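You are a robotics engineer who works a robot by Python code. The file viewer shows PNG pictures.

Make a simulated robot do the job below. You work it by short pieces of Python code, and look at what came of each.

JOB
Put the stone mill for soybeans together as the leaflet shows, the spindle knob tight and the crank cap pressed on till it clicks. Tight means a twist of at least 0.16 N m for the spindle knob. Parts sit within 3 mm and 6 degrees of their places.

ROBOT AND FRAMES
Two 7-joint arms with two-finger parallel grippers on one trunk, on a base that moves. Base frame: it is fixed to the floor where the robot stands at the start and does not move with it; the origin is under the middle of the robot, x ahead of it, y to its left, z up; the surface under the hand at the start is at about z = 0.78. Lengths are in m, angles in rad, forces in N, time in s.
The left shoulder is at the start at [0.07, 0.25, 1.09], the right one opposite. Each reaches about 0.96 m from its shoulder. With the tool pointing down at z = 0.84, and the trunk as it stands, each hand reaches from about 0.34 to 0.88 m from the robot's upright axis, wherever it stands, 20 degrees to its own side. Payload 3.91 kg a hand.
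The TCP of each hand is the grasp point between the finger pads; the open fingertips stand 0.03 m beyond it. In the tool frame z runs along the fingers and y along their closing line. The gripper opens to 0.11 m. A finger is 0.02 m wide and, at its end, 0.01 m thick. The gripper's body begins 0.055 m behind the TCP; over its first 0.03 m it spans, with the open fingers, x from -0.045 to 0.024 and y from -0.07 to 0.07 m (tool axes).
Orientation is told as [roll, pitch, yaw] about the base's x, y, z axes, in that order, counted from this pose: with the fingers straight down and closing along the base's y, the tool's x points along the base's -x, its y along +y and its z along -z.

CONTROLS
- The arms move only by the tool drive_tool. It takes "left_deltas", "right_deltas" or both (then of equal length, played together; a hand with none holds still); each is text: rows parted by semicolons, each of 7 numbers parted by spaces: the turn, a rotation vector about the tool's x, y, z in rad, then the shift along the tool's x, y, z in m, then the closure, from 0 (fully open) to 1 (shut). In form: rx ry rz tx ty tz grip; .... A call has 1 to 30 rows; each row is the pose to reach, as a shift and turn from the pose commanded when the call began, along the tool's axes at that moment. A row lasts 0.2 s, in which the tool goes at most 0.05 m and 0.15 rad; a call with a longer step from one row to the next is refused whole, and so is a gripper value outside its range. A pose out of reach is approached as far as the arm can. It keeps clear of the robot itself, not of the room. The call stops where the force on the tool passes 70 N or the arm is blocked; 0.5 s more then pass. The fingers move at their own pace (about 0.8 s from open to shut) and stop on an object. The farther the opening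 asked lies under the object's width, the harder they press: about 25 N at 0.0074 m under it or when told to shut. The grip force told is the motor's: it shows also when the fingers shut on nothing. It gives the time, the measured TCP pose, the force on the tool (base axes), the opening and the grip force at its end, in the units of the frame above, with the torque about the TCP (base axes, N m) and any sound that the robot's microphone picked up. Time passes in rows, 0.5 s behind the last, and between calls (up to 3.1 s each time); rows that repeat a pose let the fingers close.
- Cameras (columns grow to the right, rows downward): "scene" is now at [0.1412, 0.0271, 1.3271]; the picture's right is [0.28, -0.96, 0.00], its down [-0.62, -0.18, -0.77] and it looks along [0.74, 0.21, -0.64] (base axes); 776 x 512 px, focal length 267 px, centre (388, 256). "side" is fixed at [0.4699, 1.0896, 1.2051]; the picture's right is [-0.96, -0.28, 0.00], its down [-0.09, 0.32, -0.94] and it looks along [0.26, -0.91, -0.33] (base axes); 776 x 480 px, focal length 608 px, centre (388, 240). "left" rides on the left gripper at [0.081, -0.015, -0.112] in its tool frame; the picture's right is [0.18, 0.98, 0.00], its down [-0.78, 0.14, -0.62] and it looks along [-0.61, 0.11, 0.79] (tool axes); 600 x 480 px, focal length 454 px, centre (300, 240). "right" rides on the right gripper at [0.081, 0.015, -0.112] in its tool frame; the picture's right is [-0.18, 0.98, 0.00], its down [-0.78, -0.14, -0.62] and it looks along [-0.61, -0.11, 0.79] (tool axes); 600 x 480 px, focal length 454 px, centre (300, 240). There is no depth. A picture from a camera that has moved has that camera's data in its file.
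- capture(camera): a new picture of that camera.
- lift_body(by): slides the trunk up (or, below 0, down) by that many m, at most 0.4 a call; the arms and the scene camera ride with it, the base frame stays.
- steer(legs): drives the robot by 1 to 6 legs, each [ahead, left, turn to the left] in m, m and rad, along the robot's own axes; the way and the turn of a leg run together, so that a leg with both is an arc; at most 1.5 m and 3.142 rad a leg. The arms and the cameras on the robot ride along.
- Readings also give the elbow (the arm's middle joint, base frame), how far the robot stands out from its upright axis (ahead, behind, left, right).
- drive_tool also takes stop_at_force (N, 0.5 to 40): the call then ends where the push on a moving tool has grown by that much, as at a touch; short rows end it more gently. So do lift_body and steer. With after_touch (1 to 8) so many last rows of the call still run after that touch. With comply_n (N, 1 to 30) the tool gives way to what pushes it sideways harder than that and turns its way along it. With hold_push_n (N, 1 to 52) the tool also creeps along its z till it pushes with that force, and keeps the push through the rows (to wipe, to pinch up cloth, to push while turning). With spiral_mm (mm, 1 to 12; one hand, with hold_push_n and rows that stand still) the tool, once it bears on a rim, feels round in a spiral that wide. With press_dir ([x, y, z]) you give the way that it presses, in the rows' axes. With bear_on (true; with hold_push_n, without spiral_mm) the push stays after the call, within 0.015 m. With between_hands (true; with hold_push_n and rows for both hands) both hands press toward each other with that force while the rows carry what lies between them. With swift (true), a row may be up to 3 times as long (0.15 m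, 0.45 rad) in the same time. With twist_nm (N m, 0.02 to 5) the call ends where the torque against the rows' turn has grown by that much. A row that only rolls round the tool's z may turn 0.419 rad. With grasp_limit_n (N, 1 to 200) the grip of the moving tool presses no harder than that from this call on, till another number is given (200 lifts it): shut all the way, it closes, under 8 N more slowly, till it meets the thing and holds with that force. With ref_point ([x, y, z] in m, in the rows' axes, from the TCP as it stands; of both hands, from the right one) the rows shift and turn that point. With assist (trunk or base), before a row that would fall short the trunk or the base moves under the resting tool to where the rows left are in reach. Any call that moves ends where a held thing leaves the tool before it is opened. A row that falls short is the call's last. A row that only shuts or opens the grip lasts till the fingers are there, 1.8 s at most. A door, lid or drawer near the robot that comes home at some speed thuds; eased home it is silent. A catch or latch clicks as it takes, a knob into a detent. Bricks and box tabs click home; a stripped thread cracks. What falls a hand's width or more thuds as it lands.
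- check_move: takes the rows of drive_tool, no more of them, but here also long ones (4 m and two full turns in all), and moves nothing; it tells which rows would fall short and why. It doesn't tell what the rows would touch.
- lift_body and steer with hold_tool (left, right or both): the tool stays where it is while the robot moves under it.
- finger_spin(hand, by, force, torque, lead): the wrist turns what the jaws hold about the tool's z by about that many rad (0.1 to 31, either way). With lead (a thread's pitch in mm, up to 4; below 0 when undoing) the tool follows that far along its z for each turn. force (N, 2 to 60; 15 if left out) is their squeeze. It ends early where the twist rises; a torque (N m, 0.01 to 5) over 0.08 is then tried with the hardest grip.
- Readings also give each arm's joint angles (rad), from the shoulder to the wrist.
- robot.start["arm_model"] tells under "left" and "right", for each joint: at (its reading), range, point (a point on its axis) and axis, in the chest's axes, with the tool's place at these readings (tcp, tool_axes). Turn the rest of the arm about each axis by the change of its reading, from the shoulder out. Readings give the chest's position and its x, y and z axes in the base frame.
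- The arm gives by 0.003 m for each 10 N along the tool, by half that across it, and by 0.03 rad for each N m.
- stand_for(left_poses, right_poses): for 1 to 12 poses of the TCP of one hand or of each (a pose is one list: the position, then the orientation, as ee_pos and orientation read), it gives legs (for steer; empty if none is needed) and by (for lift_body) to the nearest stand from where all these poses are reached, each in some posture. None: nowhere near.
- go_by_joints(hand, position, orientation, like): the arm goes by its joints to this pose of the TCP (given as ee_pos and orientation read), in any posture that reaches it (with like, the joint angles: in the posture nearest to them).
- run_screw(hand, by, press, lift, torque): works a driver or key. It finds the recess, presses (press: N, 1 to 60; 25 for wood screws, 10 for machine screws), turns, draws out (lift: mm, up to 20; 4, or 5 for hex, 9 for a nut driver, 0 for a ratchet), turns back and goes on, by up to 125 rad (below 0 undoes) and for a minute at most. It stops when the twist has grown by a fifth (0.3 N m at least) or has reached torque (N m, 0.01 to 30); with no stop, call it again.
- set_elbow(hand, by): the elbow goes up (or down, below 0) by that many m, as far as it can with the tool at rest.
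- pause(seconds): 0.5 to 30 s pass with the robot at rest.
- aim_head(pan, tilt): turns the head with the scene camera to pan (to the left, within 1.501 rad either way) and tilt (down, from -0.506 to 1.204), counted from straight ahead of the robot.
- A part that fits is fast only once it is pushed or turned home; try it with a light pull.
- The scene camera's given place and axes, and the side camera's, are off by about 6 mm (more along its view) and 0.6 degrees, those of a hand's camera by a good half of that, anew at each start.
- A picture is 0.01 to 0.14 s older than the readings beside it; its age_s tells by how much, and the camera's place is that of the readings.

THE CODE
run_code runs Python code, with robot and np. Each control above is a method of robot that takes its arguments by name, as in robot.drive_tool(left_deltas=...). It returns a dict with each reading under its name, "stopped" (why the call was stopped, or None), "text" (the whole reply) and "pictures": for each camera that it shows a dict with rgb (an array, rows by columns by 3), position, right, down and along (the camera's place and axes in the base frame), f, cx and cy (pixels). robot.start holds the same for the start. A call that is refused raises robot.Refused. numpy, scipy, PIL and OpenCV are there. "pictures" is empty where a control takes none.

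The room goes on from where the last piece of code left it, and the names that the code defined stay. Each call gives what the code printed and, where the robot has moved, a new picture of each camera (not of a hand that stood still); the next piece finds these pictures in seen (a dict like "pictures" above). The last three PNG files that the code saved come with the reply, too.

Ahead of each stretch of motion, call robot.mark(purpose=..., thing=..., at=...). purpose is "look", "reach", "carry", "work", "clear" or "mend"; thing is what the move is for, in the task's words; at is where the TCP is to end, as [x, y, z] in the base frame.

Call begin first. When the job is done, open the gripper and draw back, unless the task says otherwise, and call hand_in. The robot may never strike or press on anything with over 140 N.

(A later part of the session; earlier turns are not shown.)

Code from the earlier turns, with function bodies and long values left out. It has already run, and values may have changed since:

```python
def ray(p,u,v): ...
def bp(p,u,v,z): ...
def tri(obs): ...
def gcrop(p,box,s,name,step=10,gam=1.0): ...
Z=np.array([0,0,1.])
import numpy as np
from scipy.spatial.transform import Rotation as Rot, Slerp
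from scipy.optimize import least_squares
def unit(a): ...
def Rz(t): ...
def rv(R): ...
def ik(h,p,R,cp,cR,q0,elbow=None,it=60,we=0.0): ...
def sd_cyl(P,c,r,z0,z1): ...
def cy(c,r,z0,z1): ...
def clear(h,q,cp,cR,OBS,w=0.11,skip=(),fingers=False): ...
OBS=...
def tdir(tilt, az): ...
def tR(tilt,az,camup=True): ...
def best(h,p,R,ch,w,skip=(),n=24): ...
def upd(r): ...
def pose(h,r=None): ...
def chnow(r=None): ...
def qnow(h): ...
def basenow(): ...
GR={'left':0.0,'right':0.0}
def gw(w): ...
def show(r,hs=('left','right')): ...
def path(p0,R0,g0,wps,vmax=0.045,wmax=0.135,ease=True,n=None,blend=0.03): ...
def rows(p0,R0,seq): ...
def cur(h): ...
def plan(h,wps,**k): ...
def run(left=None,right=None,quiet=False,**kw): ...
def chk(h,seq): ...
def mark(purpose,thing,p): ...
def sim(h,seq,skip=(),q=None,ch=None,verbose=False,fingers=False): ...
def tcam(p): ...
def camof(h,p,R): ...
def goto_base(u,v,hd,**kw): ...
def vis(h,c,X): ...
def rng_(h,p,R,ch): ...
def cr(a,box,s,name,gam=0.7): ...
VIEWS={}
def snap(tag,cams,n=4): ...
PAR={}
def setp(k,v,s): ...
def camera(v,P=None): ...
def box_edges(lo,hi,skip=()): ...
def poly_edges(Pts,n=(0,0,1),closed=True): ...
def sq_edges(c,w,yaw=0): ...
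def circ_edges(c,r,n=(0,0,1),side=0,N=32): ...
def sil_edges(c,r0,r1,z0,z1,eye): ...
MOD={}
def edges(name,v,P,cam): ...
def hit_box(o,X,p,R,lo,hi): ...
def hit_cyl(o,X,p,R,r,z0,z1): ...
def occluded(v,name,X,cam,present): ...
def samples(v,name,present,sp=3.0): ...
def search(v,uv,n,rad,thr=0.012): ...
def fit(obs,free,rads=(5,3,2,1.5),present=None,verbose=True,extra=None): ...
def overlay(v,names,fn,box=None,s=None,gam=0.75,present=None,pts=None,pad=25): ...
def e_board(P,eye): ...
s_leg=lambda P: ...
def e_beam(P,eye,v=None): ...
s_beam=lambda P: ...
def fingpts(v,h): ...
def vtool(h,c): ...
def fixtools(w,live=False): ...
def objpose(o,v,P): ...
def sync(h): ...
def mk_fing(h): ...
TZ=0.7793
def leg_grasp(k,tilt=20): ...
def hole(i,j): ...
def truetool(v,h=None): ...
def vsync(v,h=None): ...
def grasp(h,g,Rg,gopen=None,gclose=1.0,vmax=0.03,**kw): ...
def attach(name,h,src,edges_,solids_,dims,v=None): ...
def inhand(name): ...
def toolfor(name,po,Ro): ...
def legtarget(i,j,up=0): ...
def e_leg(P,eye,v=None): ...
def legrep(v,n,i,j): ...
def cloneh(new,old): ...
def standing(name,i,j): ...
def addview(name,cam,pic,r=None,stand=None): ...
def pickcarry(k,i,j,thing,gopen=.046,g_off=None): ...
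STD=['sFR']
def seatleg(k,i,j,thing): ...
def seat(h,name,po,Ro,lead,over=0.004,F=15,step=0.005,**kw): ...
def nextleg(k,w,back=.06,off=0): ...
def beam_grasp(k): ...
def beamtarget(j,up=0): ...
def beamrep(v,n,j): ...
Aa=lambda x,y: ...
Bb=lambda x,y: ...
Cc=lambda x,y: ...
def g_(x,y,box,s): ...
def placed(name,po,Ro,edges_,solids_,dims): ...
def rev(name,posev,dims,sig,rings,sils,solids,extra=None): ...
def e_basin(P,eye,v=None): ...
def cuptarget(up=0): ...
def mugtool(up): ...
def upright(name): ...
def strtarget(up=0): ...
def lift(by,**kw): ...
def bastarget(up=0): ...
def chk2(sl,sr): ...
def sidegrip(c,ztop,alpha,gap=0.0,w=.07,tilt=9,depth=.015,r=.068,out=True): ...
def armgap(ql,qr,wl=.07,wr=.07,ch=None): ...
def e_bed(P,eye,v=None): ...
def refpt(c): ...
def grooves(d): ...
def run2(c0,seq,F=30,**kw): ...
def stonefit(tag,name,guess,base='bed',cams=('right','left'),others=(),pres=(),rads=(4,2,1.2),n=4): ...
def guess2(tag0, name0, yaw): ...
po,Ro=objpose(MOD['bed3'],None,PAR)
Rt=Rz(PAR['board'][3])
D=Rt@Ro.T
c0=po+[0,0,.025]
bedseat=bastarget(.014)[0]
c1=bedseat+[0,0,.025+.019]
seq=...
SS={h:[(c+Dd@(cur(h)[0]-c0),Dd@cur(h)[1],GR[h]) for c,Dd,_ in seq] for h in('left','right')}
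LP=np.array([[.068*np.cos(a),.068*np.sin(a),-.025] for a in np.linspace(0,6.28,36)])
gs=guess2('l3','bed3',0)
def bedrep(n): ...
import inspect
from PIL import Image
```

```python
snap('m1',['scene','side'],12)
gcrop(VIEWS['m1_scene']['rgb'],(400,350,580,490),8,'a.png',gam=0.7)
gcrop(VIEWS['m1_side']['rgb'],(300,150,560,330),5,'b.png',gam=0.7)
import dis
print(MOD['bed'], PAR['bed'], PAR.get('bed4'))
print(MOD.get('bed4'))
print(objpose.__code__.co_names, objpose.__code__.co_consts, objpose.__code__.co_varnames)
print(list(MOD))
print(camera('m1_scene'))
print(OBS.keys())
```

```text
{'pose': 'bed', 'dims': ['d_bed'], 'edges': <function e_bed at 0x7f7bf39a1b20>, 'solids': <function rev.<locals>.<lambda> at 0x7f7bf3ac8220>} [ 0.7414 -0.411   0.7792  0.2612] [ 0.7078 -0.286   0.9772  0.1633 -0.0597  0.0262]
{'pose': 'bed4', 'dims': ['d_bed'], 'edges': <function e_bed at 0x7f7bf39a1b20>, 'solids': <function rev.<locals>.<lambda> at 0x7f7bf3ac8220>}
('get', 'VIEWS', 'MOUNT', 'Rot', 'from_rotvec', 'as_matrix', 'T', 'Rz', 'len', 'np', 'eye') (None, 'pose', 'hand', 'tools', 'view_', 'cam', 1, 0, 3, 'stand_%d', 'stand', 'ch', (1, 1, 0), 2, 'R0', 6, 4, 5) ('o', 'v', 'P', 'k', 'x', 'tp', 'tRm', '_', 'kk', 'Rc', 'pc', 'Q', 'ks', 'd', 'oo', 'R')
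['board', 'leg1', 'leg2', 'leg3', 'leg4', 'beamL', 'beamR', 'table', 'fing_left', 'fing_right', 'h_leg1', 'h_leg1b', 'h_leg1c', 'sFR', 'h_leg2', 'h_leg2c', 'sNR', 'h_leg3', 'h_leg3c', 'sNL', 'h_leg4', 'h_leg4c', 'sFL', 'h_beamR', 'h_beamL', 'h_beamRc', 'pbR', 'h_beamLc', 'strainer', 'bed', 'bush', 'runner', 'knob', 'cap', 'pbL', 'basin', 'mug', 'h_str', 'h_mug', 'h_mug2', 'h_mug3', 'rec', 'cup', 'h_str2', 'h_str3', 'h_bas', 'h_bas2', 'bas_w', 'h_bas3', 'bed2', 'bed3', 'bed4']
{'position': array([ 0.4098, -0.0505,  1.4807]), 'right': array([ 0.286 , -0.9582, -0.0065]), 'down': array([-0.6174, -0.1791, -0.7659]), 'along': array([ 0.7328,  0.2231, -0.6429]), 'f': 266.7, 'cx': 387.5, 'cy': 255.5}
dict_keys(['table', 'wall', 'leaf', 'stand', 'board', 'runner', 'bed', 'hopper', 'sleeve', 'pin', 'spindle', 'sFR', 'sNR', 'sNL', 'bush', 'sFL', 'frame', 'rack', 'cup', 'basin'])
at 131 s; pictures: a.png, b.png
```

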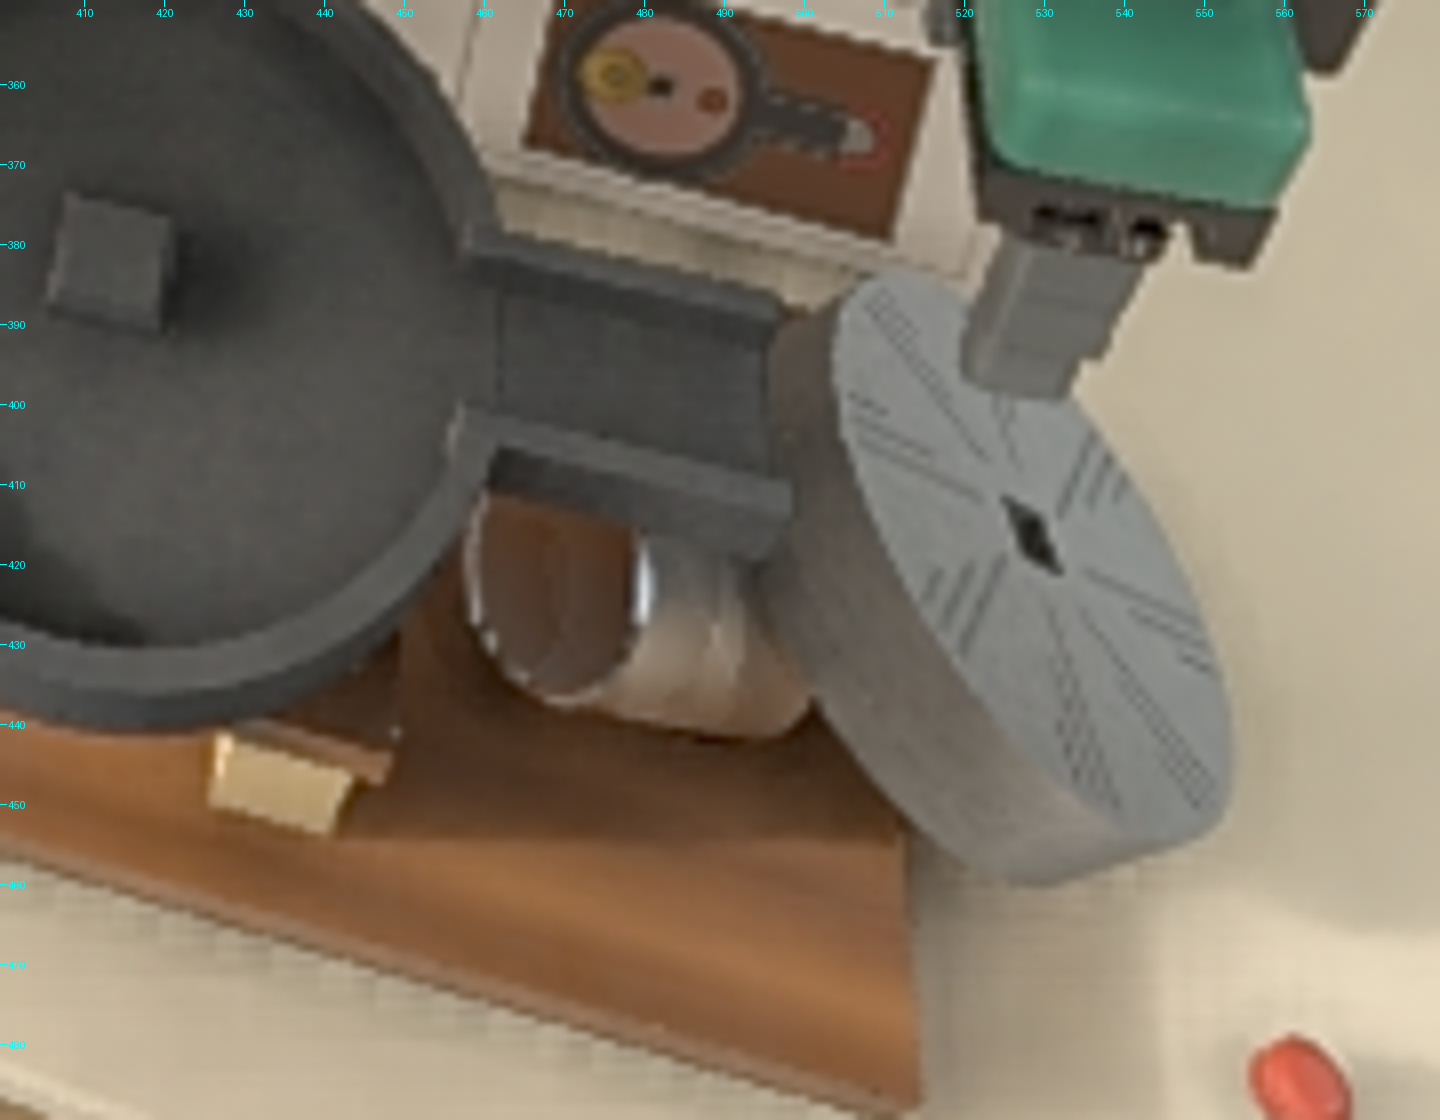

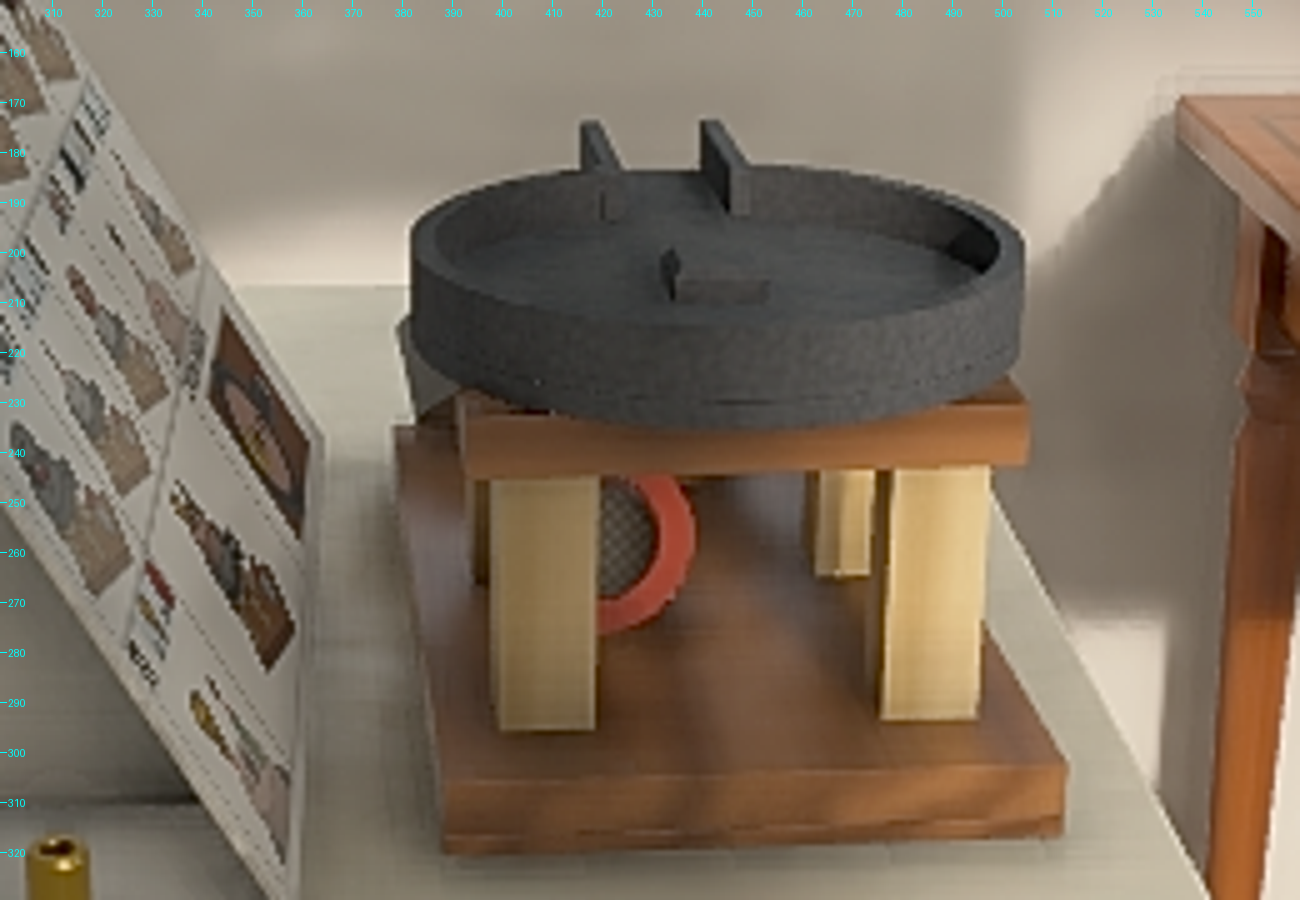

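```python
cL,cR,cS,cD=[camera('m1_'+c) for c in('left','right','scene','side')]
X,e=tri([(cL,278.5,105),(cS,528.3,416.5)]);print(X,e)
# rim points of the top face
rim=[(cL,346/2,185/2),(cL,762/2,185/2),(cL,560/2,82/2),(cL,550/2,292/2),(cR,550/2,177/2),(cR,330/2,10/2),(cR,757/2,10/2),(cS,503.5,395),(cS,553.5,445),(cS,510,383.7),(cS,541,454.5)]
def res(x):
    c=x[:3];n=np.array([x[3],x[4],1.]);n/=np.linalg.norm(n);out=[]
    for cam,a,b in rim:
        d=ray(cam,a,b);o=cam['position'];p=o+d*((c-o)@n)/(d@n);out.append(np.linalg.norm(p-c)-.068)
    return np.r_[out,(c-X)*.5]
s=least_squares(res,np.r_[X,0,-.7]);print(s.x,s.fun*1000)
n=unit(np.array([s.x[3],s.x[4],1.]));c=s.x[:3]-n*.04;print(n,c,np.degrees(np.arccos(n[2])))
print(dis.dis(objpose))
```

```text
LOAD_FAST                0 (o)
              LOAD_CONST               2 ('hand')
              BINARY_SUBSCR
              BINARY_SUBSCR
              LOAD_CONST               6 (1)
              BINARY_SUBSCR
              BINARY_OP                4 (@)
              STORE_FAST_LOAD_FAST   149 (Rc, tp)
              LOAD_FAST                6 (tRm)
              LOAD_GLOBAL              4 (MOUNT)
              LOAD_FAST                0 (o)
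              LOAD_CONST               2 ('hand')
              BINARY_SUBSCR
              BINARY_SUBSCR
              LOAD_CONST               7 (0)
              BINARY_SUBSCR
              BINARY_OP                4 (@)
              BINARY_OP                0 (+)
              STORE_FAST_LOAD_FAST   169 (pc, Rc)
              LOAD_GLOBAL              6 (Rot)
              LOAD_ATTR                9 (from_rotvec + NULL|self)
              LOAD_FAST_LOAD_FAST     40 (P, kk)
              BINARY_SUBSCR
              LOAD_CONST               8 (3)
              LOAD_CONST               0 (None)
              BINARY_SLICE
              CALL                     1
              LOAD_ATTR               11 (as_matrix + NULL|self)
              CALL                     0
              BINARY_OP                4 (@)
              LOAD_FAST                9 (Rc)
              LOAD_ATTR               12 (T)
              BINARY_OP                4 (@)
              STORE_FAST              11 (Q)

 23           LOAD_FAST_LOAD_FAST    169 (pc, Rc)
              LOAD_FAST_LOAD_FAST     40 (P, kk)
              BINARY_SUBSCR
              LOAD_CONST               0 (None)
              LOAD_CONST               8 (3)
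              BINARY_SLICE
              BINARY_OP                4 (@)
              BINARY_OP                0 (+)
              LOAD_FAST_LOAD_FAST    181 (Q, tp)
              LOAD_FAST               10 (pc)
              BINARY_OP               10 (-)
              BINARY_OP                4 (@)
              BINARY_OP                0 (+)
              STORE_FAST_LOAD_FAST    91 (tp, Q)
              LOAD_FAST                6 (tRm)
              BINARY_OP                4 (@)
              STORE_FAST               6 (tRm)

 24   L1:     LOAD_CONST               9 ('stand_%d')
              LOAD_GLOBAL              2 (VIEWS)
              LOAD_FAST                1 (v)
              BINARY_SUBSCR
              LOAD_CONST              10 ('stand')
              BINARY_SUBSCR
              BINARY_OP                6 (%)
              STORE_FAST              12 (ks)

 25           LOAD_FAST_LOAD_FAST    194 (ks, P)
              CONTAINS_OP              0
              POP_JUMP_IF_FALSE       75 (to L2)

 26           LOAD_FAST_LOAD_FAST     44 (P, ks)
              BINARY_SUBSCR
              STORE_FAST              13 (d)
              LOAD_GLOBAL              2 (VIEWS)
              LOAD_FAST                1 (v)
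              BINARY_SUBSCR
              LOAD_CONST              11 ('ch')
              BINARY_SUBSCR
              LOAD_CONST               7 (0)
              BINARY_SUBSCR
              BUILD_LIST               0
              LOAD_CONST              12 ((1, 1, 0))
              LIST_EXTEND              1
              BINARY_OP                5 (*)
              STORE_FAST              14 (oo)
              LOAD_GLOBAL             15 (Rz + NULL)
              LOAD_FAST               13 (d)
              LOAD_CONST              13 (2)
              BINARY_SUBSCR
              CALL                     1
              LOAD_FAST_LOAD_FAST     94 (tp, oo)
              BINARY_OP               10 (-)
              BINARY_OP                4 (@)
              LOAD_FAST               14 (oo)
              BINARY_OP                0 (+)
              LOAD_FAST               13 (d)
              LOAD_CONST               7 (0)
              BINARY_SUBSCR
              LOAD_FAST               13 (d)
              LOAD_CONST               6 (1)
              BINARY_SUBSCR
              LOAD_CONST               7 (0)
              BUILD_LIST               3
              BINARY_OP                0 (+)
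              STORE_FAST               5 (tp)
              LOAD_GLOBAL             15 (Rz + NULL)
              LOAD_FAST               13 (d)
              LOAD_CONST              13 (2)
              BINARY_SUBSCR
              CALL                     1
              LOAD_FAST                6 (tRm)
              BINARY_OP                4 (@)
              STORE_FAST               6 (tRm)

 27   L2:     LOAD_FAST_LOAD_FAST     86 (tp, tRm)
              LOAD_FAST                4 (x)
              LOAD_CONST               0 (None)
              LOAD_CONST               8 (3)
              BINARY_SLICE
              BINARY_OP                4 (@)
              BINARY_OP                0 (+)
              LOAD_FAST_LOAD_FAST     96 (tRm, o)
              LOAD_CONST              14 ('R0')
              BINARY_SUBSCR
              BINARY_OP                4 (@)
              LOAD_GLOBAL              6 (Rot)
              LOAD_ATTR                9 (from_rotvec + NULL|self)
              LOAD_FAST                4 (x)
              LOAD_CONST               8 (3)
              LOAD_CONST              15 (6)
              BINARY_SLICE
              CALL                     1
              LOAD_ATTR               11 (as_matrix + NULL|self)
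              CALL                     0
              BINARY_OP                4 (@)
              BUILD_TUPLE              2
              RETURN_VALUE

 28   L3:     LOAD_GLOBAL             17 (len + NULL)
              LOAD_FAST                4 (x)
              CALL                     1
              LOAD_CONST              16 (4)
              COMPARE_OP             188 (bool(>=))
              POP_JUMP_IF_FALSE       14 (to L4)
              LOAD_GLOBAL             15 (Rz + NULL)
              LOAD_FAST                4 (x)
              LOAD_CONST               8 (3)
              BINARY_SUBSCR
              CALL                     1
              JUMP_FORWARD            20 (to L5)
      L4:     LOAD_GLOBAL             18 (np)
              LOAD_ATTR               21 (eye + NULL|self)
              LOAD_CONST               8 (3)
              CALL                     1
      L5:     STORE_FAST              15 (R)

 29           LOAD_GLOBAL             17 (len + NULL)
              LOAD_FAST                4 (x)
              CALL                     1
              LOAD_CONST              15 (6)
              COMPARE_OP              88 (bool(==))
              POP_JUMP_IF_FALSE       47 (to L6)
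              LOAD_GLOBAL              6 (Rot)
              LOAD_ATTR                9 (from_rotvec + NULL|self)
              LOAD_FAST                4 (x)
              LOAD_CONST              16 (4)
              BINARY_SUBSCR
              LOAD_FAST                4 (x)
              LOAD_CONST              17 (5)
              BINARY_SUBSCR
              LOAD_CONST               7 (0)
              BUILD_LIST               3
              CALL                     1
              LOAD_ATTR               11 (as_matrix + NULL|self)
              CALL                     0
              LOAD_FAST               15 (R)
              BINARY_OP                4 (@)
              STORE_FAST              15 (R)

 30   L6:     LOAD_FAST                4 (x)
              LOAD_CONST               0 (None)
              LOAD_CONST               8 (3)
              BINARY_SLICE
              LOAD_FAST_LOAD_FAST    240 (R, o)
              LOAD_ATTR                1 (get + NULL|self)
              LOAD_CONST              14 ('R0')
              LOAD_GLOBAL             18 (np)
              LOAD_ATTR               21 (eye + NULL|self)
              LOAD_CONST               8 (3)
              CALL                     1
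              CALL                     2
              BINARY_OP                4 (@)
              BUILD_TUPLE              2
              RETURN_VALUE
None
at 131 s; pictures: none, as the robot has not moved
```

```python
print(X,e);print(s.x,s.fun*1000);print(n,c,np.degrees(np.arccos(n[2])))
def tiltvec(n):
    a=np.cross([0,0,1.],n);return a/np.linalg.norm(a)*np.arccos(n[2])
tv=tiltvec(n);print(tv)
# yaw from a hole corner / groove in left view
Rt=Rot.from_rotvec(tv).as_matrix();top=c+n*.04
def onface(cam,a,b):
    d=ray(cam,a,b);o=cam['position'];return Rt.T@(o+d*((top-o)@n)/(d@n)-top)
for a,b in [(532/2,199/2),(582/2,197/2),(582/2,220/2),(532/2,223/2),(568/2,93/2),(569/2,181/2)]:
    p=onface(cL,a,b);print(p*1000,np.degrees(np.arctan2(p[1],p[0])))
print(PAR['d_bed'])
```

```text
[ 0.7005 -0.273   0.8505] [array([-0.1, -0.4]), array([ 0.1, -0. ])]
[ 0.7005 -0.2728  0.8506  0.2137 -0.6269] [-0.0284 -0.3029 -0.878   0.3585 -0.3313 -0.5598 -0.28    0.9323 -0.3314 -0.2064  0.4042  0.0176  0.0921  0.0771]
[ 0.1782 -0.5226  0.8337] [ 0.6934 -0.2519  0.8173] 33.516510893448306
[ 0.5537  0.1888 -0.    ]
[-9.2543  5.4648  0.    ] 149.43757911270978
[ 6.7258  8.72   -0.    ] 52.3570298081777
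[ 9.8875 -6.5512 -0.    ] -33.527569551158436
[ -6.8141 -10.6516   0.    ] -122.60810931702791
[-8.1103 61.9365  0.    ] 97.46020656545289
[ 0.6218 17.9728  0.    ] 88.01856862115055
[0.068  0.0399 0.0167]
at 131 s; pictures: none, as the robot has not moved
```

```python
best_=None
for yaw in np.radians([10,55]):
    setp('bed5',np.r_[c,yaw,tv[:2]],[.01]*3+[.1]*3);MOD['bed5']=dict(MOD['bed'],pose='bed5')
    break
overlay('m1_left',['bed5'],'a.png',present=['bed5'])
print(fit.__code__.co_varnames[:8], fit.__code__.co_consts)
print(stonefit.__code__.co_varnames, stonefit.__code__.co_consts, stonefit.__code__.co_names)
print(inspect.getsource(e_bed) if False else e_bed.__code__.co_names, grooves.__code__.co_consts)
print([k for k in PAR if 'groo' in k or k.startswith('d_')])
```

```text
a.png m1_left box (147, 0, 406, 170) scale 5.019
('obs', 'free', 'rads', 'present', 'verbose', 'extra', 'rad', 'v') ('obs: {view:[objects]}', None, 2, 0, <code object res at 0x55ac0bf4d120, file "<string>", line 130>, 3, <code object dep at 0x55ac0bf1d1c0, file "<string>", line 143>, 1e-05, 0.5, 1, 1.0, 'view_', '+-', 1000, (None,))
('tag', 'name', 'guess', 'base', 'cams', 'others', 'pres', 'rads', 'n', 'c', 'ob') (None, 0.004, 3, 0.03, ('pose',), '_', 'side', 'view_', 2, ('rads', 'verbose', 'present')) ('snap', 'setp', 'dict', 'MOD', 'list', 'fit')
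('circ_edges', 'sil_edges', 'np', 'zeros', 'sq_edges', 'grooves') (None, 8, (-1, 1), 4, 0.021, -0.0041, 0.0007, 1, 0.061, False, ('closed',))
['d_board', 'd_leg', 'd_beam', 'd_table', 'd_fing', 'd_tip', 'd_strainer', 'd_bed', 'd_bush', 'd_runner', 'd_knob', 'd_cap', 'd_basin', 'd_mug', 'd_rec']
at 131 s; pictures: a.png
```

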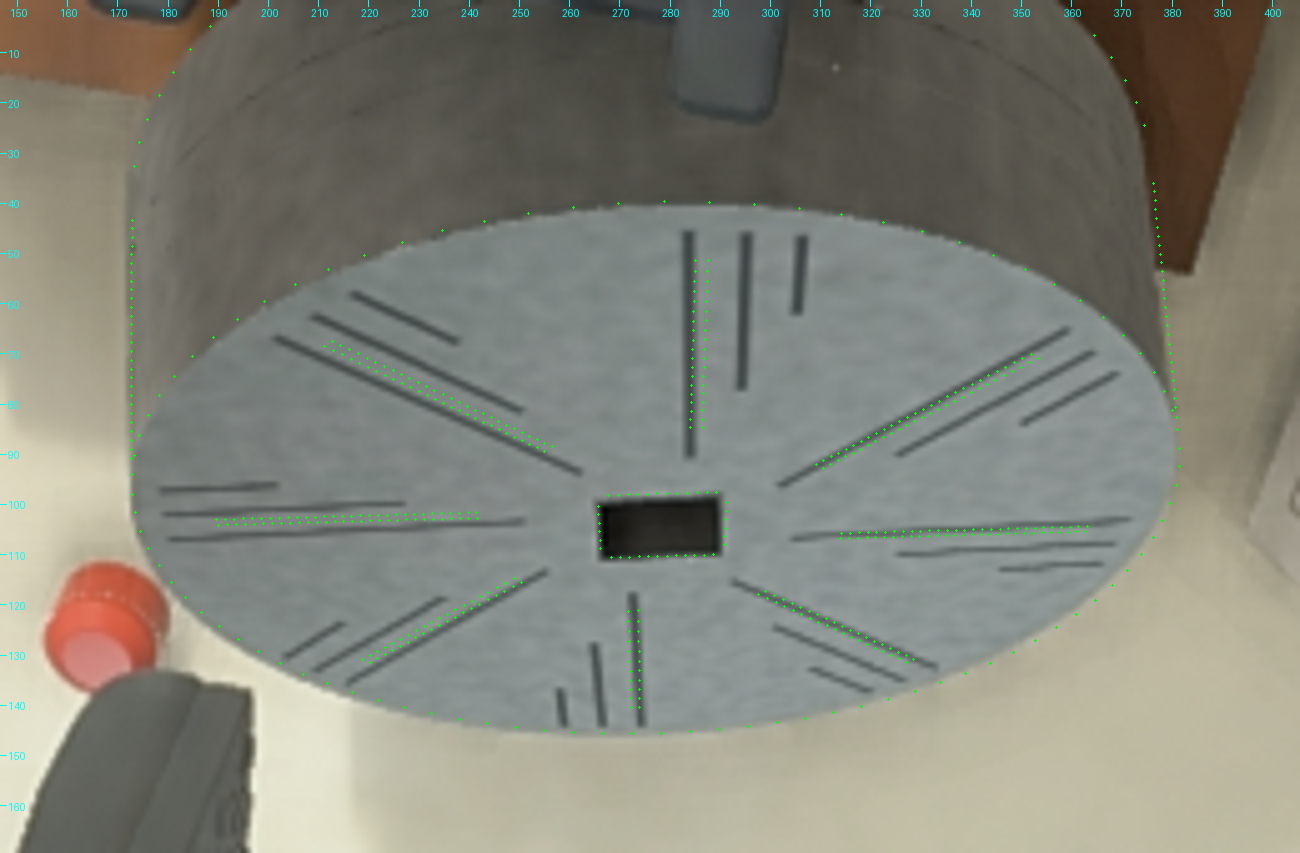

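```python
PAR['bed5'][3]+=0.02
pres=['bed5','bas_w','fing_left','fing_right']+STD
fit({'m1_left':['bed5'],'m1_right':['bed5'],'m1_scene':['bed5','board','bas_w']},['bed5','view_m1_left','view_m1_right'],rads=(3,2,1.5),present=pres)
p5,R5=objpose(MOD['bed5'],None,PAR);print(p5,R5,np.degrees(np.arccos(R5[2,2])))
# lowest point
n=R5[:,2];dn=unit(np.array([0,0,-1.])+n*n[2]);print('lowest',p5+dn*.068,'highest bottom',p5-dn*.068,'highest top',p5-dn*.068+n*.04,'low top',p5+dn*.068+n*.04)
print(MOD['cup'],PAR['cup'],PAR['d_mug'],PAR['d_strainer'],PAR['strainer'],PAR['d_board'],PAR['d_leg'],PAR['d_beam'],PAR['d_basin'],PAR['bas_w'])
for k in STD: print(k,PAR[k])
overlay('m1_scene',['bed5','board','bas_w'],'a.png',present=pres,box=(340,330,580,500))
```

```text
bed5 [ 0.6929 -0.2521  0.8175  0.1962  0.552   0.2036] +- [0.4 0.3 0.7 2.  2.2 2.5]
{'m1_left': (403, 0.21), 'm1_right': (188, 0.06), 'm1_scene': (592, 0.26)}
[ 0.6929 -0.2521  0.8175] [[ 0.9717 -0.1374  0.1921]
 [ 0.2196  0.825  -0.5207]
 [-0.0869  0.5482  0.8318]] 33.71194847956739
lowest [ 0.7125 -0.3052  0.7797] highest bottom [ 0.6733 -0.199   0.8552] highest top [ 0.681  -0.2199  0.8885] low top [ 0.7202 -0.326   0.813 ]
{'pose': 'cup', 'dims': ['d_mug'], 'edges': <function <lambda> at 0x7f7bf396b240>, 'solids': <function rev.<locals>.<lambda> at 0x7f7bf396a8e0>} [ 0.672  -0.1989  0.7891] [0.0294 0.075  0.0261 0.0039] [0.0322 0.0336 0.0098 0.0217 0.0197 0.0254] [0.8101 0.2969 0.7797] [0.0948 0.1097 0.2201 0.0242 0.0601 0.0599 0.0207 0.1702 0.0304] [0.0149 0.0424 0.0099 0.0161] [0.0848 0.019  0.0194 0.06   0.0209] [0.0982 0.0313 0.0081 0.0141 0.031  0.0107 0.0262 0.1608 0.0079 0.0244] [ 0.6639 -0.0274  0.9119 -1.5246  0.      0.    ]
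sFR [ 0.7263 -0.085   0.8497  0.0441  0.0026  0.0045]
sNR [ 0.6065 -0.0905  0.8496  0.0379  0.0018 -0.0005]
sNL [0.6012 0.0297 0.8494 0.0462 0.     0.    ]
sFL [0.721  0.0353 0.8494 0.0462 0.     0.    ]
pbR [ 0.6666 -0.0875  0.9119  0.0458  0.0006 -0.    ]
pbL [ 0.6612  0.0323  0.912   0.0505  0.0046 -0.0007]
a.png m1_scene box (340, 330, 580, 500) scale 5.417
at 131 s; pictures: a.png
```

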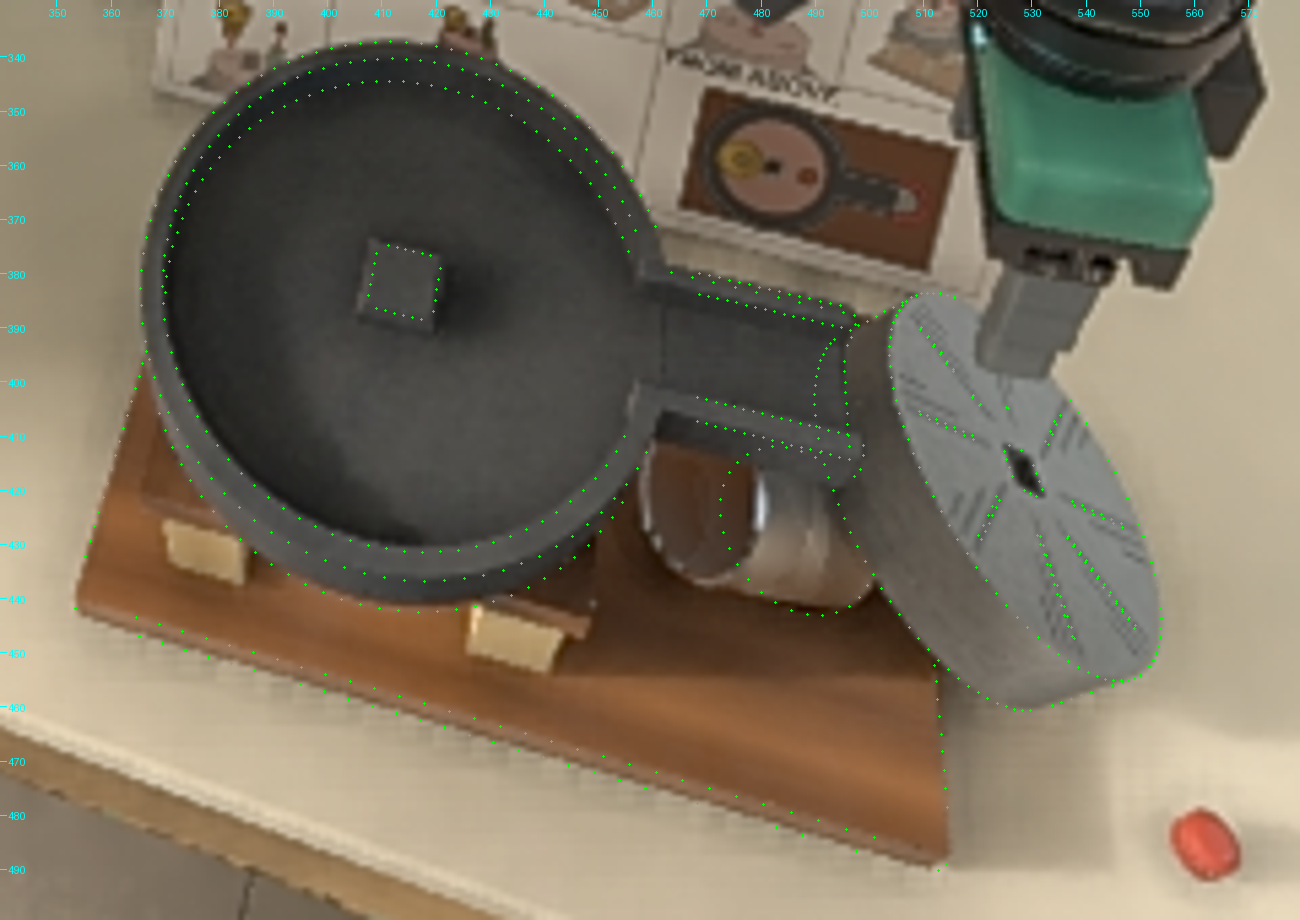

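```python
cS=camera('m1_scene');cD=camera('m1_side')
mouth=[(458,419),(459.8,411.5),(460,428),(464,434.5),(470,437.7),(476,435.5),(479.5,429),(481,422),(480,416)]
def cres(x):
    b=x[:3];n=Rot.from_rotvec([x[3],x[4],0]).as_matrix()[:,2];m=b+n*.075;out=[]
    for a_,b_ in mouth:
        d=ray(cS,a_,b_);o=cS['position'];p=o+d*((m-o)@n)/(d@n);out.append(np.linalg.norm(p-m)-.028)
    for a_,b_ in [(477,438.7),(485,440.5),(493,442)]:
        d=ray(cS,a_,b_);o=cS['position'];k=unit(np.cross(d,n));out.append(abs((o-b)@k)-.0294)
    dn=unit(np.array([0,0,-1.])+n*n[2]);out.append((b+dn*.0294)[2]-.7892)
    return np.array(out)
s=least_squares(cres,[.668,-.2,.81,-.8,0]);print(s.x,s.fun*1000)
setp('cup5',np.r_[s.x[:3],0,s.x[3:]],[.01]*3+[1e-4,.1,.1]);MOD['cup5']=dict(MOD['cup'],pose='cup5')
pc,Rc5=objpose(MOD['cup5'],None,PAR);print(pc,Rc5[:,2],np.degrees(np.arccos(Rc5[2,2])))
overlay('m1_scene',['cup5'],'a.png',present=pres+['cup5'],box=(440,380,530,460))
gcrop(VIEWS['m1_side']['rgb'],(385,230,465,290),16,'b.png',gam=0.7,step=5)
print(bp(cD,421,276.5,.8069),cD)
```

```text
[ 0.6749 -0.2034  0.8117 -0.7963 -0.3441] [ 0.2417  0.1351 -0.6229  0.3593  1.0218  0.3705 -1.0589  0.2267  0.5227 -0.7691 -0.0213  0.2187  0.0331]
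[ 0.6749 -0.2034  0.8117] [-0.3026  0.7001  0.6468] 49.70089523327705
a.png m1_scene box (440, 380, 530, 460) scale 8.000
[ 0.6968 -0.0257  0.8069] {'position': array([0.765 , 0.91  , 1.2058]), 'right': array([-0.9999,  0.0145, -0.0036]), 'down': array([ 0.0082,  0.3349, -0.9422]), 'along': array([-0.0125, -0.9421, -0.335 ]), 'f': 607.8, 'cx': 387.5, 'cy': 239.5}
at 131 s; pictures: a.png, b.png
```

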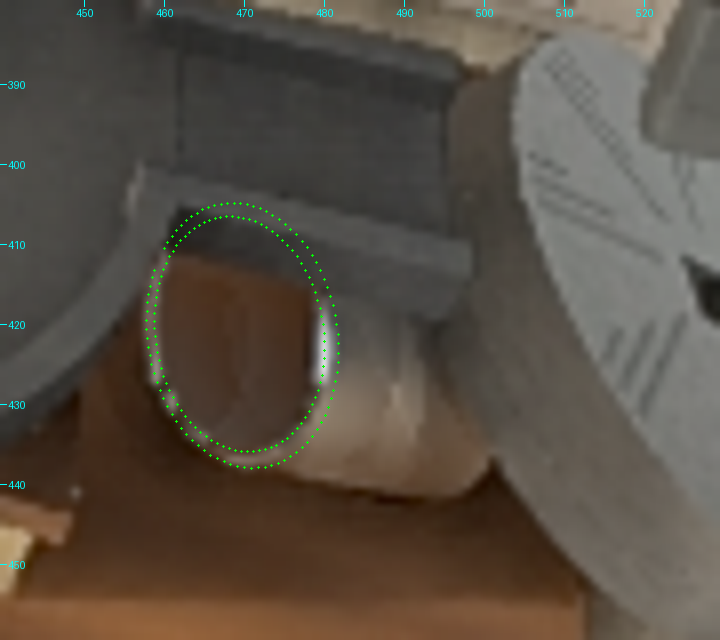

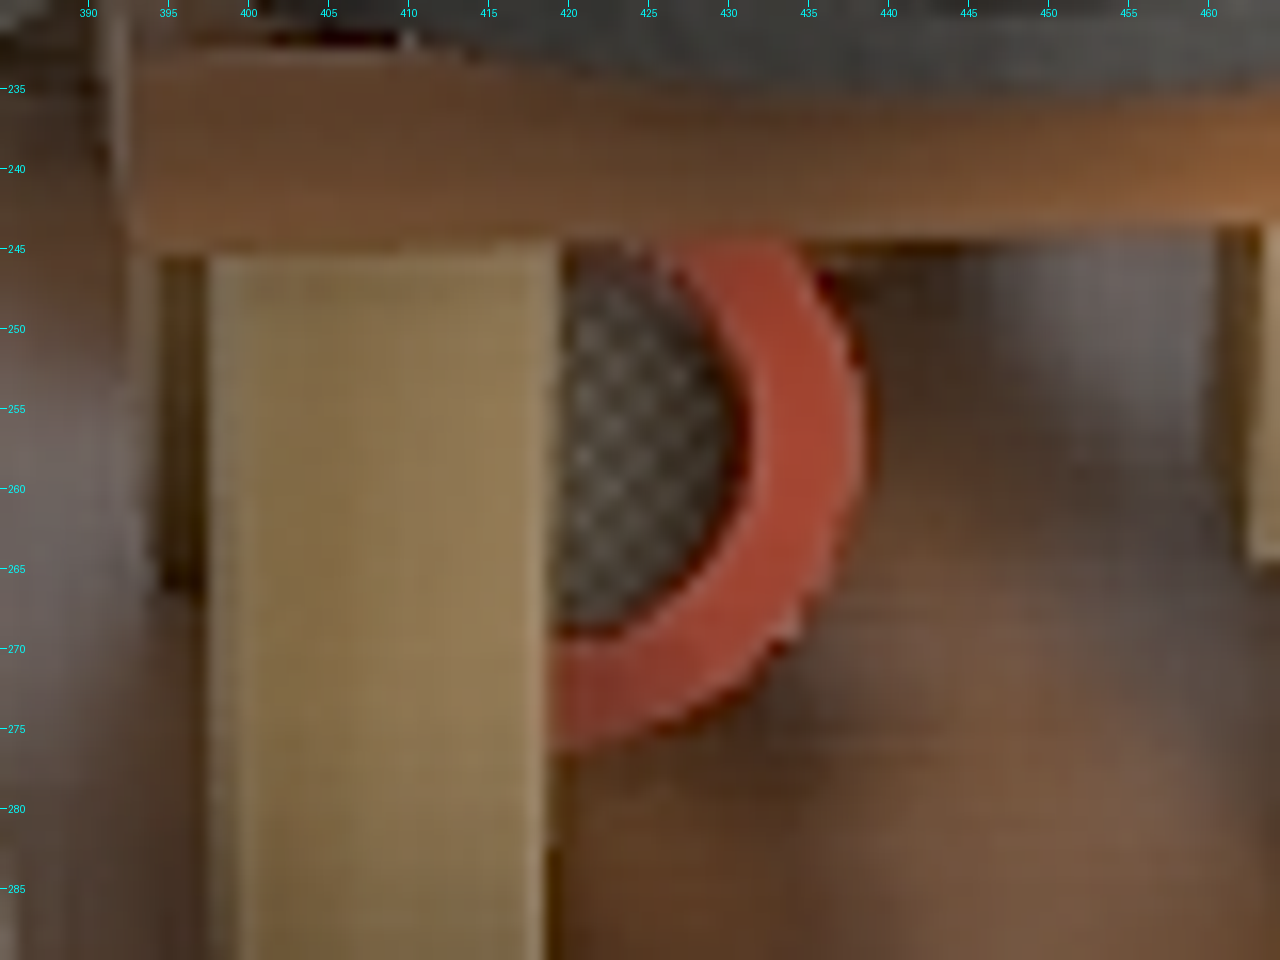

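```python
def vg(top,Rs,alpha,tilt,depth,x,out,up=0.):
    e=np.array([np.cos(np.radians(alpha)),np.sin(np.radians(alpha)),0]);R=tR(tilt,alpha+180,not out)
    p=e*x+[0,0,-depth+up]-R@[-.01 if out else .01,0,.03]
    return top+Rs@p,Rs@R
def cylo(p,R,r,z0,z1): return lambda P:sd_cyl((P-p)@R,np.zeros(2),r,z0,z1)
p5,R5=objpose(MOD['bed5'],None,PAR);top5=p5+R5[:,2]*.04;Rs5=Rot.from_rotvec(np.r_[PAR['bed5'][4:6],0]).as_matrix()
OBS['bed']=cylo(p5,R5,.068,0,.04);OBS['cup']=cylo(pc,Rc5,.0294,0,.075)
OBS['cap']=cy((.6141,-.348),.0094,TZ,TZ+.016);OBS['knob']=cy((.6121,-.4157),.0134,TZ,TZ+.017)
print(OBS['bed'](np.array([top5+[0,0,.01]])),OBS['cap'](np.array([[.6141,-.348,.8]])))
sync('left');sync('right')
ch=chnow()
for dl in (0,10,20):
  for tl,tr in((16,16),(20,12),(14,14)):
    L=vg(top5,Rs5,90+dl,tl,.024,.045,True);Rr=vg(top5,Rs5,270+dl,tr,.024,.045,False)
    sl=path(*cur('left'),GR['left'],[(L[0],L[1],0)],n=12);sr=path(*cur('right'),GR['right'],[(Rr[0],Rr[1],0)],n=12)
    print(dl,tl,tr,L[0],Rr[0])
    a=sim('left',sl,skip=('bed',),fingers=True);b=sim('right',sr,skip=('bed',),fingers=True)
    print(a,b)
    chk2(sl,sr)
```

```text
[0.0083] [0.0047]
0 16 16 [ 0.7044 -0.2204  0.8852] [ 0.6976 -0.3276  0.8197]
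sim left rows 12 worst (0.0162, 'basin', 'fing', 6) ikerr 0.0001 q [ 1.25 -0.12 -1.67  1.35  1.45 -1.73 -0.03]
sim right rows 12 worst (0.0003, 'table', 'fing', 11) ikerr 0.0002 q [ 0.82  1.1  -1.43  1.78 -1.06  0.9  -1.33]
[ 1.246  -0.1246 -1.6711  1.3495  1.4534 -1.7252 -0.0327] [ 0.8215  1.0962 -1.4275  1.777  -1.0598  0.896  -1.3257]
check2: every row is in reach
0 20 12 [ 0.7043 -0.2183  0.885 ] [ 0.6979 -0.3266  0.8217]
sim left rows 12 worst (0.0162, 'basin', 'fing', 6) ikerr 0.0002 q [ 1.23 -0.08 -1.65  1.4   1.44 -1.68 -0.03]
sim right rows 12 worst (0.0012, 'table', 'fing', 11) ikerr 0.0002 q [ 0.86  1.09 -1.45  1.8  -1.15  0.91 -1.23]
[ 1.2347 -0.0835 -1.6495  1.3992  1.4374 -1.6759 -0.0251] [ 0.8562  1.0922 -1.447   1.8036 -1.1535  0.9085 -1.2312]
check2: every row is in reach
0 14 14 [ 0.7045 -0.2216  0.8852] [ 0.6977 -0.3271  0.8207]
sim left rows 12 worst (0.0162, 'basin', 'fing', 6) ikerr 0.0001 q [ 1.25 -0.15 -1.68  1.32  1.46 -1.75 -0.04]
sim right rows 12 worst (0.0007, 'table', 'fing', 11) ikerr 0.0002 q [ 0.84  1.09 -1.44  1.79 -1.11  0.9  -1.28]
[ 1.2508 -0.1454 -1.6823  1.3238  1.4609 -1.7495 -0.0375] [ 0.8391  1.0946 -1.4375  1.7906 -1.1069  0.9012 -1.2782]
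check2: every row is in reach
10 16 16 [ 0.6937 -0.2219  0.8868] [ 0.7083 -0.3262  0.8181]
sim left rows 12 worst (0.0202, 'basin', 'fing', 4) ikerr 0.0002 q [ 1.25 -0.13 -1.68  1.4   1.42 -1.73  0.18]
sim right rows 12 worst (0.0047, 'table', 'fing', 11) ikerr 0.0002 q [ 0.83  1.06 -1.41  1.72 -1.04  0.97 -1.5 ]
[ 1.246  -0.1257 -1.679   1.4017  1.415  -1.7283  0.1821] [ 0.8322  1.0554 -1.4136  1.7185 -1.0445  0.9723 -1.5038]
check2: every row is in reach
10 20 12 [ 0.6932 -0.2197  0.8867] [ 0.7083 -0.3253  0.8201]
sim left rows 12 worst (0.0202, 'basin', 'fing', 4) ikerr 0.0002 q [ 1.24 -0.09 -1.66  1.46  1.39 -1.68  0.19]
sim right rows 12 worst (0.0056, 'table', 'fing', 11) ikerr 0.0002 q [ 0.86  1.06 -1.43  1.75 -1.13  0.97 -1.42]
[ 1.2366 -0.0855 -1.6615  1.4571  1.3878 -1.6786  0.1937] [ 0.8636  1.0569 -1.4335  1.7524 -1.1348  0.9682 -1.4162]
check2: every row is in reach
10 14 14 [ 0.6939 -0.2229  0.8868] [ 0.7083 -0.3257  0.8191]
sim left rows 12 worst (0.0202, 'basin', 'fing', 4) ikerr 0.0002 q [ 1.25 -0.15 -1.69  1.37  1.43 -1.75  0.18]
sim right rows 12 worst (0.0052, 'table', 'fing', 11) ikerr 0.0002 q [ 0.85  1.06 -1.42  1.74 -1.09  0.97 -1.46]
[ 1.2499 -0.146  -1.6883  1.3731  1.4278 -1.7529  0.1754] [ 0.848   1.0566 -1.4236  1.7356 -1.0894  0.9692 -1.4603]
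check2: every row is in reach
20 16 16 [ 0.6831 -0.2249  0.8874] [ 0.7188 -0.3232  0.8176]
sim left rows 12 worst (0.0238, 'basin', 'fing', 4) ikerr 0.0001 q [ 1.24 -0.14 -1.69  1.44  1.38 -1.74  0.39]
sim right rows 12 worst (0.0104, 'table', 'fing', 11) ikerr 0.0002 q [ 0.85  1.01 -1.4   1.66 -1.04  1.05 -1.67]
[ 1.2432 -0.1373 -1.6888  1.4382  1.3764 -1.741   0.3921] [ 0.8473  1.013  -1.4032  1.6649 -1.0432  1.0456 -1.6683]
check2: every row is in reach
20 20 12 [ 0.6824 -0.2228  0.8873] [ 0.7185 -0.3224  0.8196]
sim left rows 12 worst (0.0198, 'basin', 'body', 11) ikerr 0.0002 q [ 1.24 -0.1  -1.68  1.5   1.34 -1.69  0.41]
sim right rows 12 worst (0.0113, 'table', 'fing', 11) ikerr 0.0002 q [ 0.87  1.02 -1.42  1.71 -1.13  1.03 -1.59]
[ 1.2357 -0.0995 -1.6757  1.4975  1.3388 -1.6939  0.4078] [ 0.8745  1.02   -1.4224  1.7056 -1.1282  1.0267 -1.5886]
check2: every row is in reach
20 14 14 [ 0.6835 -0.2259  0.8874] [ 0.7187 -0.3228  0.8186]
sim left rows 12 worst (0.0238, 'basin', 'fing', 4) ikerr 0.0001 q [ 1.25 -0.16 -1.7   1.41  1.39 -1.76  0.38]
sim right rows 12 worst (0.0109, 'table', 'fing', 11) ikerr 0.0002 q [ 0.86  1.02 -1.41  1.69 -1.09  1.04 -1.63]
[ 1.2462 -0.1564 -1.6958  1.4075  1.3941 -1.7645  0.3837] [ 0.8609  1.0169 -1.4127  1.6854 -1.0852  1.0352 -1.629 ]
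check2: every row is in reach
at 131 s; pictures: scene, side
```

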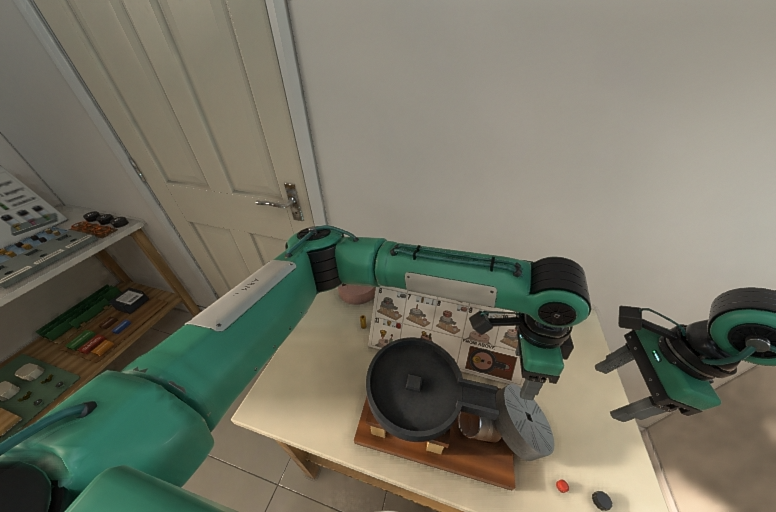

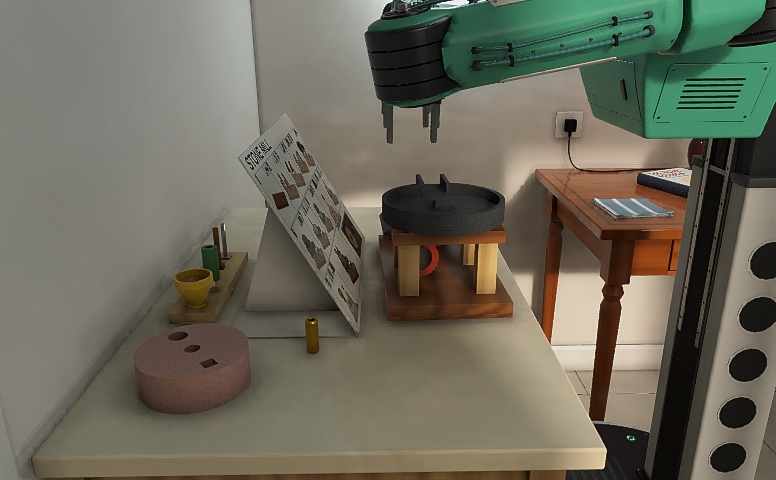

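```python
DL=20;TL,TR=16,16;DEP=.023;XC=.045
def pair(top,Rs,dl=DL,x=XC,up=0.,dep=DEP,tl=TL,tr=TR): return vg(top,Rs,90+dl,tl,dep,x,True,up),vg(top,Rs,270+dl,tr,dep,x,False,up)
Lp,Rp=pair(top5,Rs5,x=XC+.010,up=.05);Lg,Rg_=pair(top5,Rs5,x=XC+.005)
sl=plan('left',[(Lp[0],Lp[1],0),(Lg[0],Lg[1],0)],n=14,blend=.015);sr=plan('right',[(Rp[0],Rp[1],0),(Rg_[0],Rg_[1],0)],n=14,blend=.015)
print(len(sl),len(sr))
ql,qr=qnow('left'),qnow('right')
def sim2(sl,sr,ql,qr,skip=(),w=.11,ch=None,every=1):
    ch=ch or chnow();wl=(9,);wr=(9,);wg=(9,);em=0
    for i in range(0,len(sl),every):
        ql,e1=ik('left',sl[i][0],sl[i][1],*ch,ql)[:2];qr,e2=ik('right',sr[i][0],sr[i][1],*ch,qr)[:2];em=max(em,np.max(e1),np.max(e2))
        a=clear('left',ql,*ch,OBS,w,skip,True);b=clear('right',qr,*ch,OBS,w,skip,True);g=armgap(ql,qr,w,w,ch)
        if a[0]<wl[0]: wl=a+(i,)
        if b[0]<wr[0]: wr=b+(i,)
        if g[0]<wg[0]: wg=g+(i,)
    print('L',wl,'R',wr,'gap',wg,'ik',round(float(em),4),np.round(ql,2),np.round(qr,2));return ql,qr
print(ik('left',sl[0][0],sl[0][1],*chnow(),ql))
ql1,qr1=sim2(sl,sr,ql,qr)
for a,b in zip(sl,sr): print(a[0],b[0],round(a[2],2),round(b[2],2))
```

```text
14 14
(array([ 1.3751,  0.0733, -1.4562,  1.769 ,  1.3812, -1.5965,  0.1401]), np.float64(3.763142500711273e-05))
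L (0.0063, 'bed', 'fing', 13) R (0.0063, 'bed', 'fing', 13) gap (0.032, 'body', 'cam', 2) ik 0.0001 [ 1.25 -0.13 -1.69  1.46  1.39 -1.74  0.4 ] [ 0.86  1.01 -1.41  1.65 -1.03  1.05 -1.69]
[ 0.704  -0.2154  1.0259] [ 0.7111 -0.3581  1.0273] 0.35 0.35
[ 0.7029 -0.2175  1.019 ] [ 0.7126 -0.3581  1.0147] 0.32 0.33
[ 0.7014 -0.2206  1.009 ] [ 0.7147 -0.358   0.9966] 0.29 0.29
[ 0.6998 -0.2238  0.999 ] [ 0.7169 -0.358   0.9786] 0.25 0.25
[ 0.6983 -0.2269  0.989 ] [ 0.719  -0.3579  0.9605] 0.21 0.22
[ 0.6968 -0.23    0.979 ] [ 0.7211 -0.3579  0.9425] 0.17 0.18
[ 0.6953 -0.2331  0.969 ] [ 0.7232 -0.3578  0.9244] 0.13 0.14
[ 0.6937 -0.2362  0.959 ] [ 0.7254 -0.3577  0.9064] 0.09 0.11
[ 0.6922 -0.2393  0.949 ] [ 0.7275 -0.3577  0.8883] 0.05 0.07
[ 0.6905 -0.2415  0.9385] [ 0.7296 -0.3576  0.8703] 0.01 0.03
[ 0.6881 -0.2381  0.9247] [ 0.7299 -0.354   0.8522] 0.0 0.0
[ 0.6851 -0.23    0.9082] [ 0.7257 -0.3419  0.8342] 0.0 0.0
[ 0.6829 -0.2242  0.8965] [ 0.7221 -0.3322  0.8216] 0.0 0.0
[ 0.6819 -0.2215  0.891 ] [ 0.7204 -0.3276  0.8156] 0.0 0.0
at 131 s; pictures: none, as the robot has not moved
```

```python
chk2(sl,sr)
mark('mend','bed stone',Rg_[0])
r=run(left=sl,right=sr)
snap('m2',['left','right','scene'],3)
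print(PAR['fing_left'],PAR['fing_right'])
fit({'m2_left':['bed5','fing_left'],'m2_right':['bed5','fing_right']},['view_m2_left','view_m2_right'],rads=(5,3,2,1.5),present=pres)
for h,t in(('left',Lg),('right',Rg_)):
    p,R=truetool('m2_'+h,h);print(h,(p-t[0])*1000,np.degrees(rv(R@t[1].T)))
overlay('m2_left',['bed5','fing_left'],'a.png',present=pres,box=(0,0,600,480),s=2)
overlay('m2_right',['bed5','fing_right'],'b.png',present=pres,box=(0,0,600,480),s=2)
```

```text
check2: every row is in reach
t 133.8 stopped: None
  left p [ 0.6835 -0.2211  0.8896] z [-0.111  0.281 -0.953] x [-0.326  0.896  0.302] F [-0.1 -0.4 -0.4] Tq [-0.01  0.01  0.01] w 0.108 ff 0.1 q [ 1.25 -0.14 -1.7   1.46  1.39 -1.74  0.41]
  right p [ 0.7213 -0.3288  0.8157] z [-0.266  0.713 -0.649] x [-0.225  0.608  0.761] F [ 0.5 -0.4  0. ] Tq [-0.03  0.01  0.01] w 0.1102 ff 0.0 q [ 0.84  1.02 -1.4   1.66 -1.04  1.06 -1.7 ]
  | left joints allow a turn about the tool's z of: [3.316, -2.618]
  | right joints allow a turn about the tool's z of: [5.236, -1.396]
[ 0.0002 -0.0011 -0.0013  0.001   0.0003  0.0017] [ 0.0003  0.0001  0.0008  0.0007 -0.0001 -0.0012]
{'m2_left': (497, 0.17), 'm2_right': (402, 0.14)}
left [ 0.7587  0.9232 -0.7361] [-0.1212  0.2716 -0.1677]
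right [ 0.6405 -1.0309  0.3317] [-0.1103 -0.1737  0.4545]
a.png m2_left box (0, 0, 600, 480) scale 2.000
b.png m2_right box (0, 0, 600, 480) scale 2.000
at 134 s; pictures: scene, right, left, side, a.png, b.png
```

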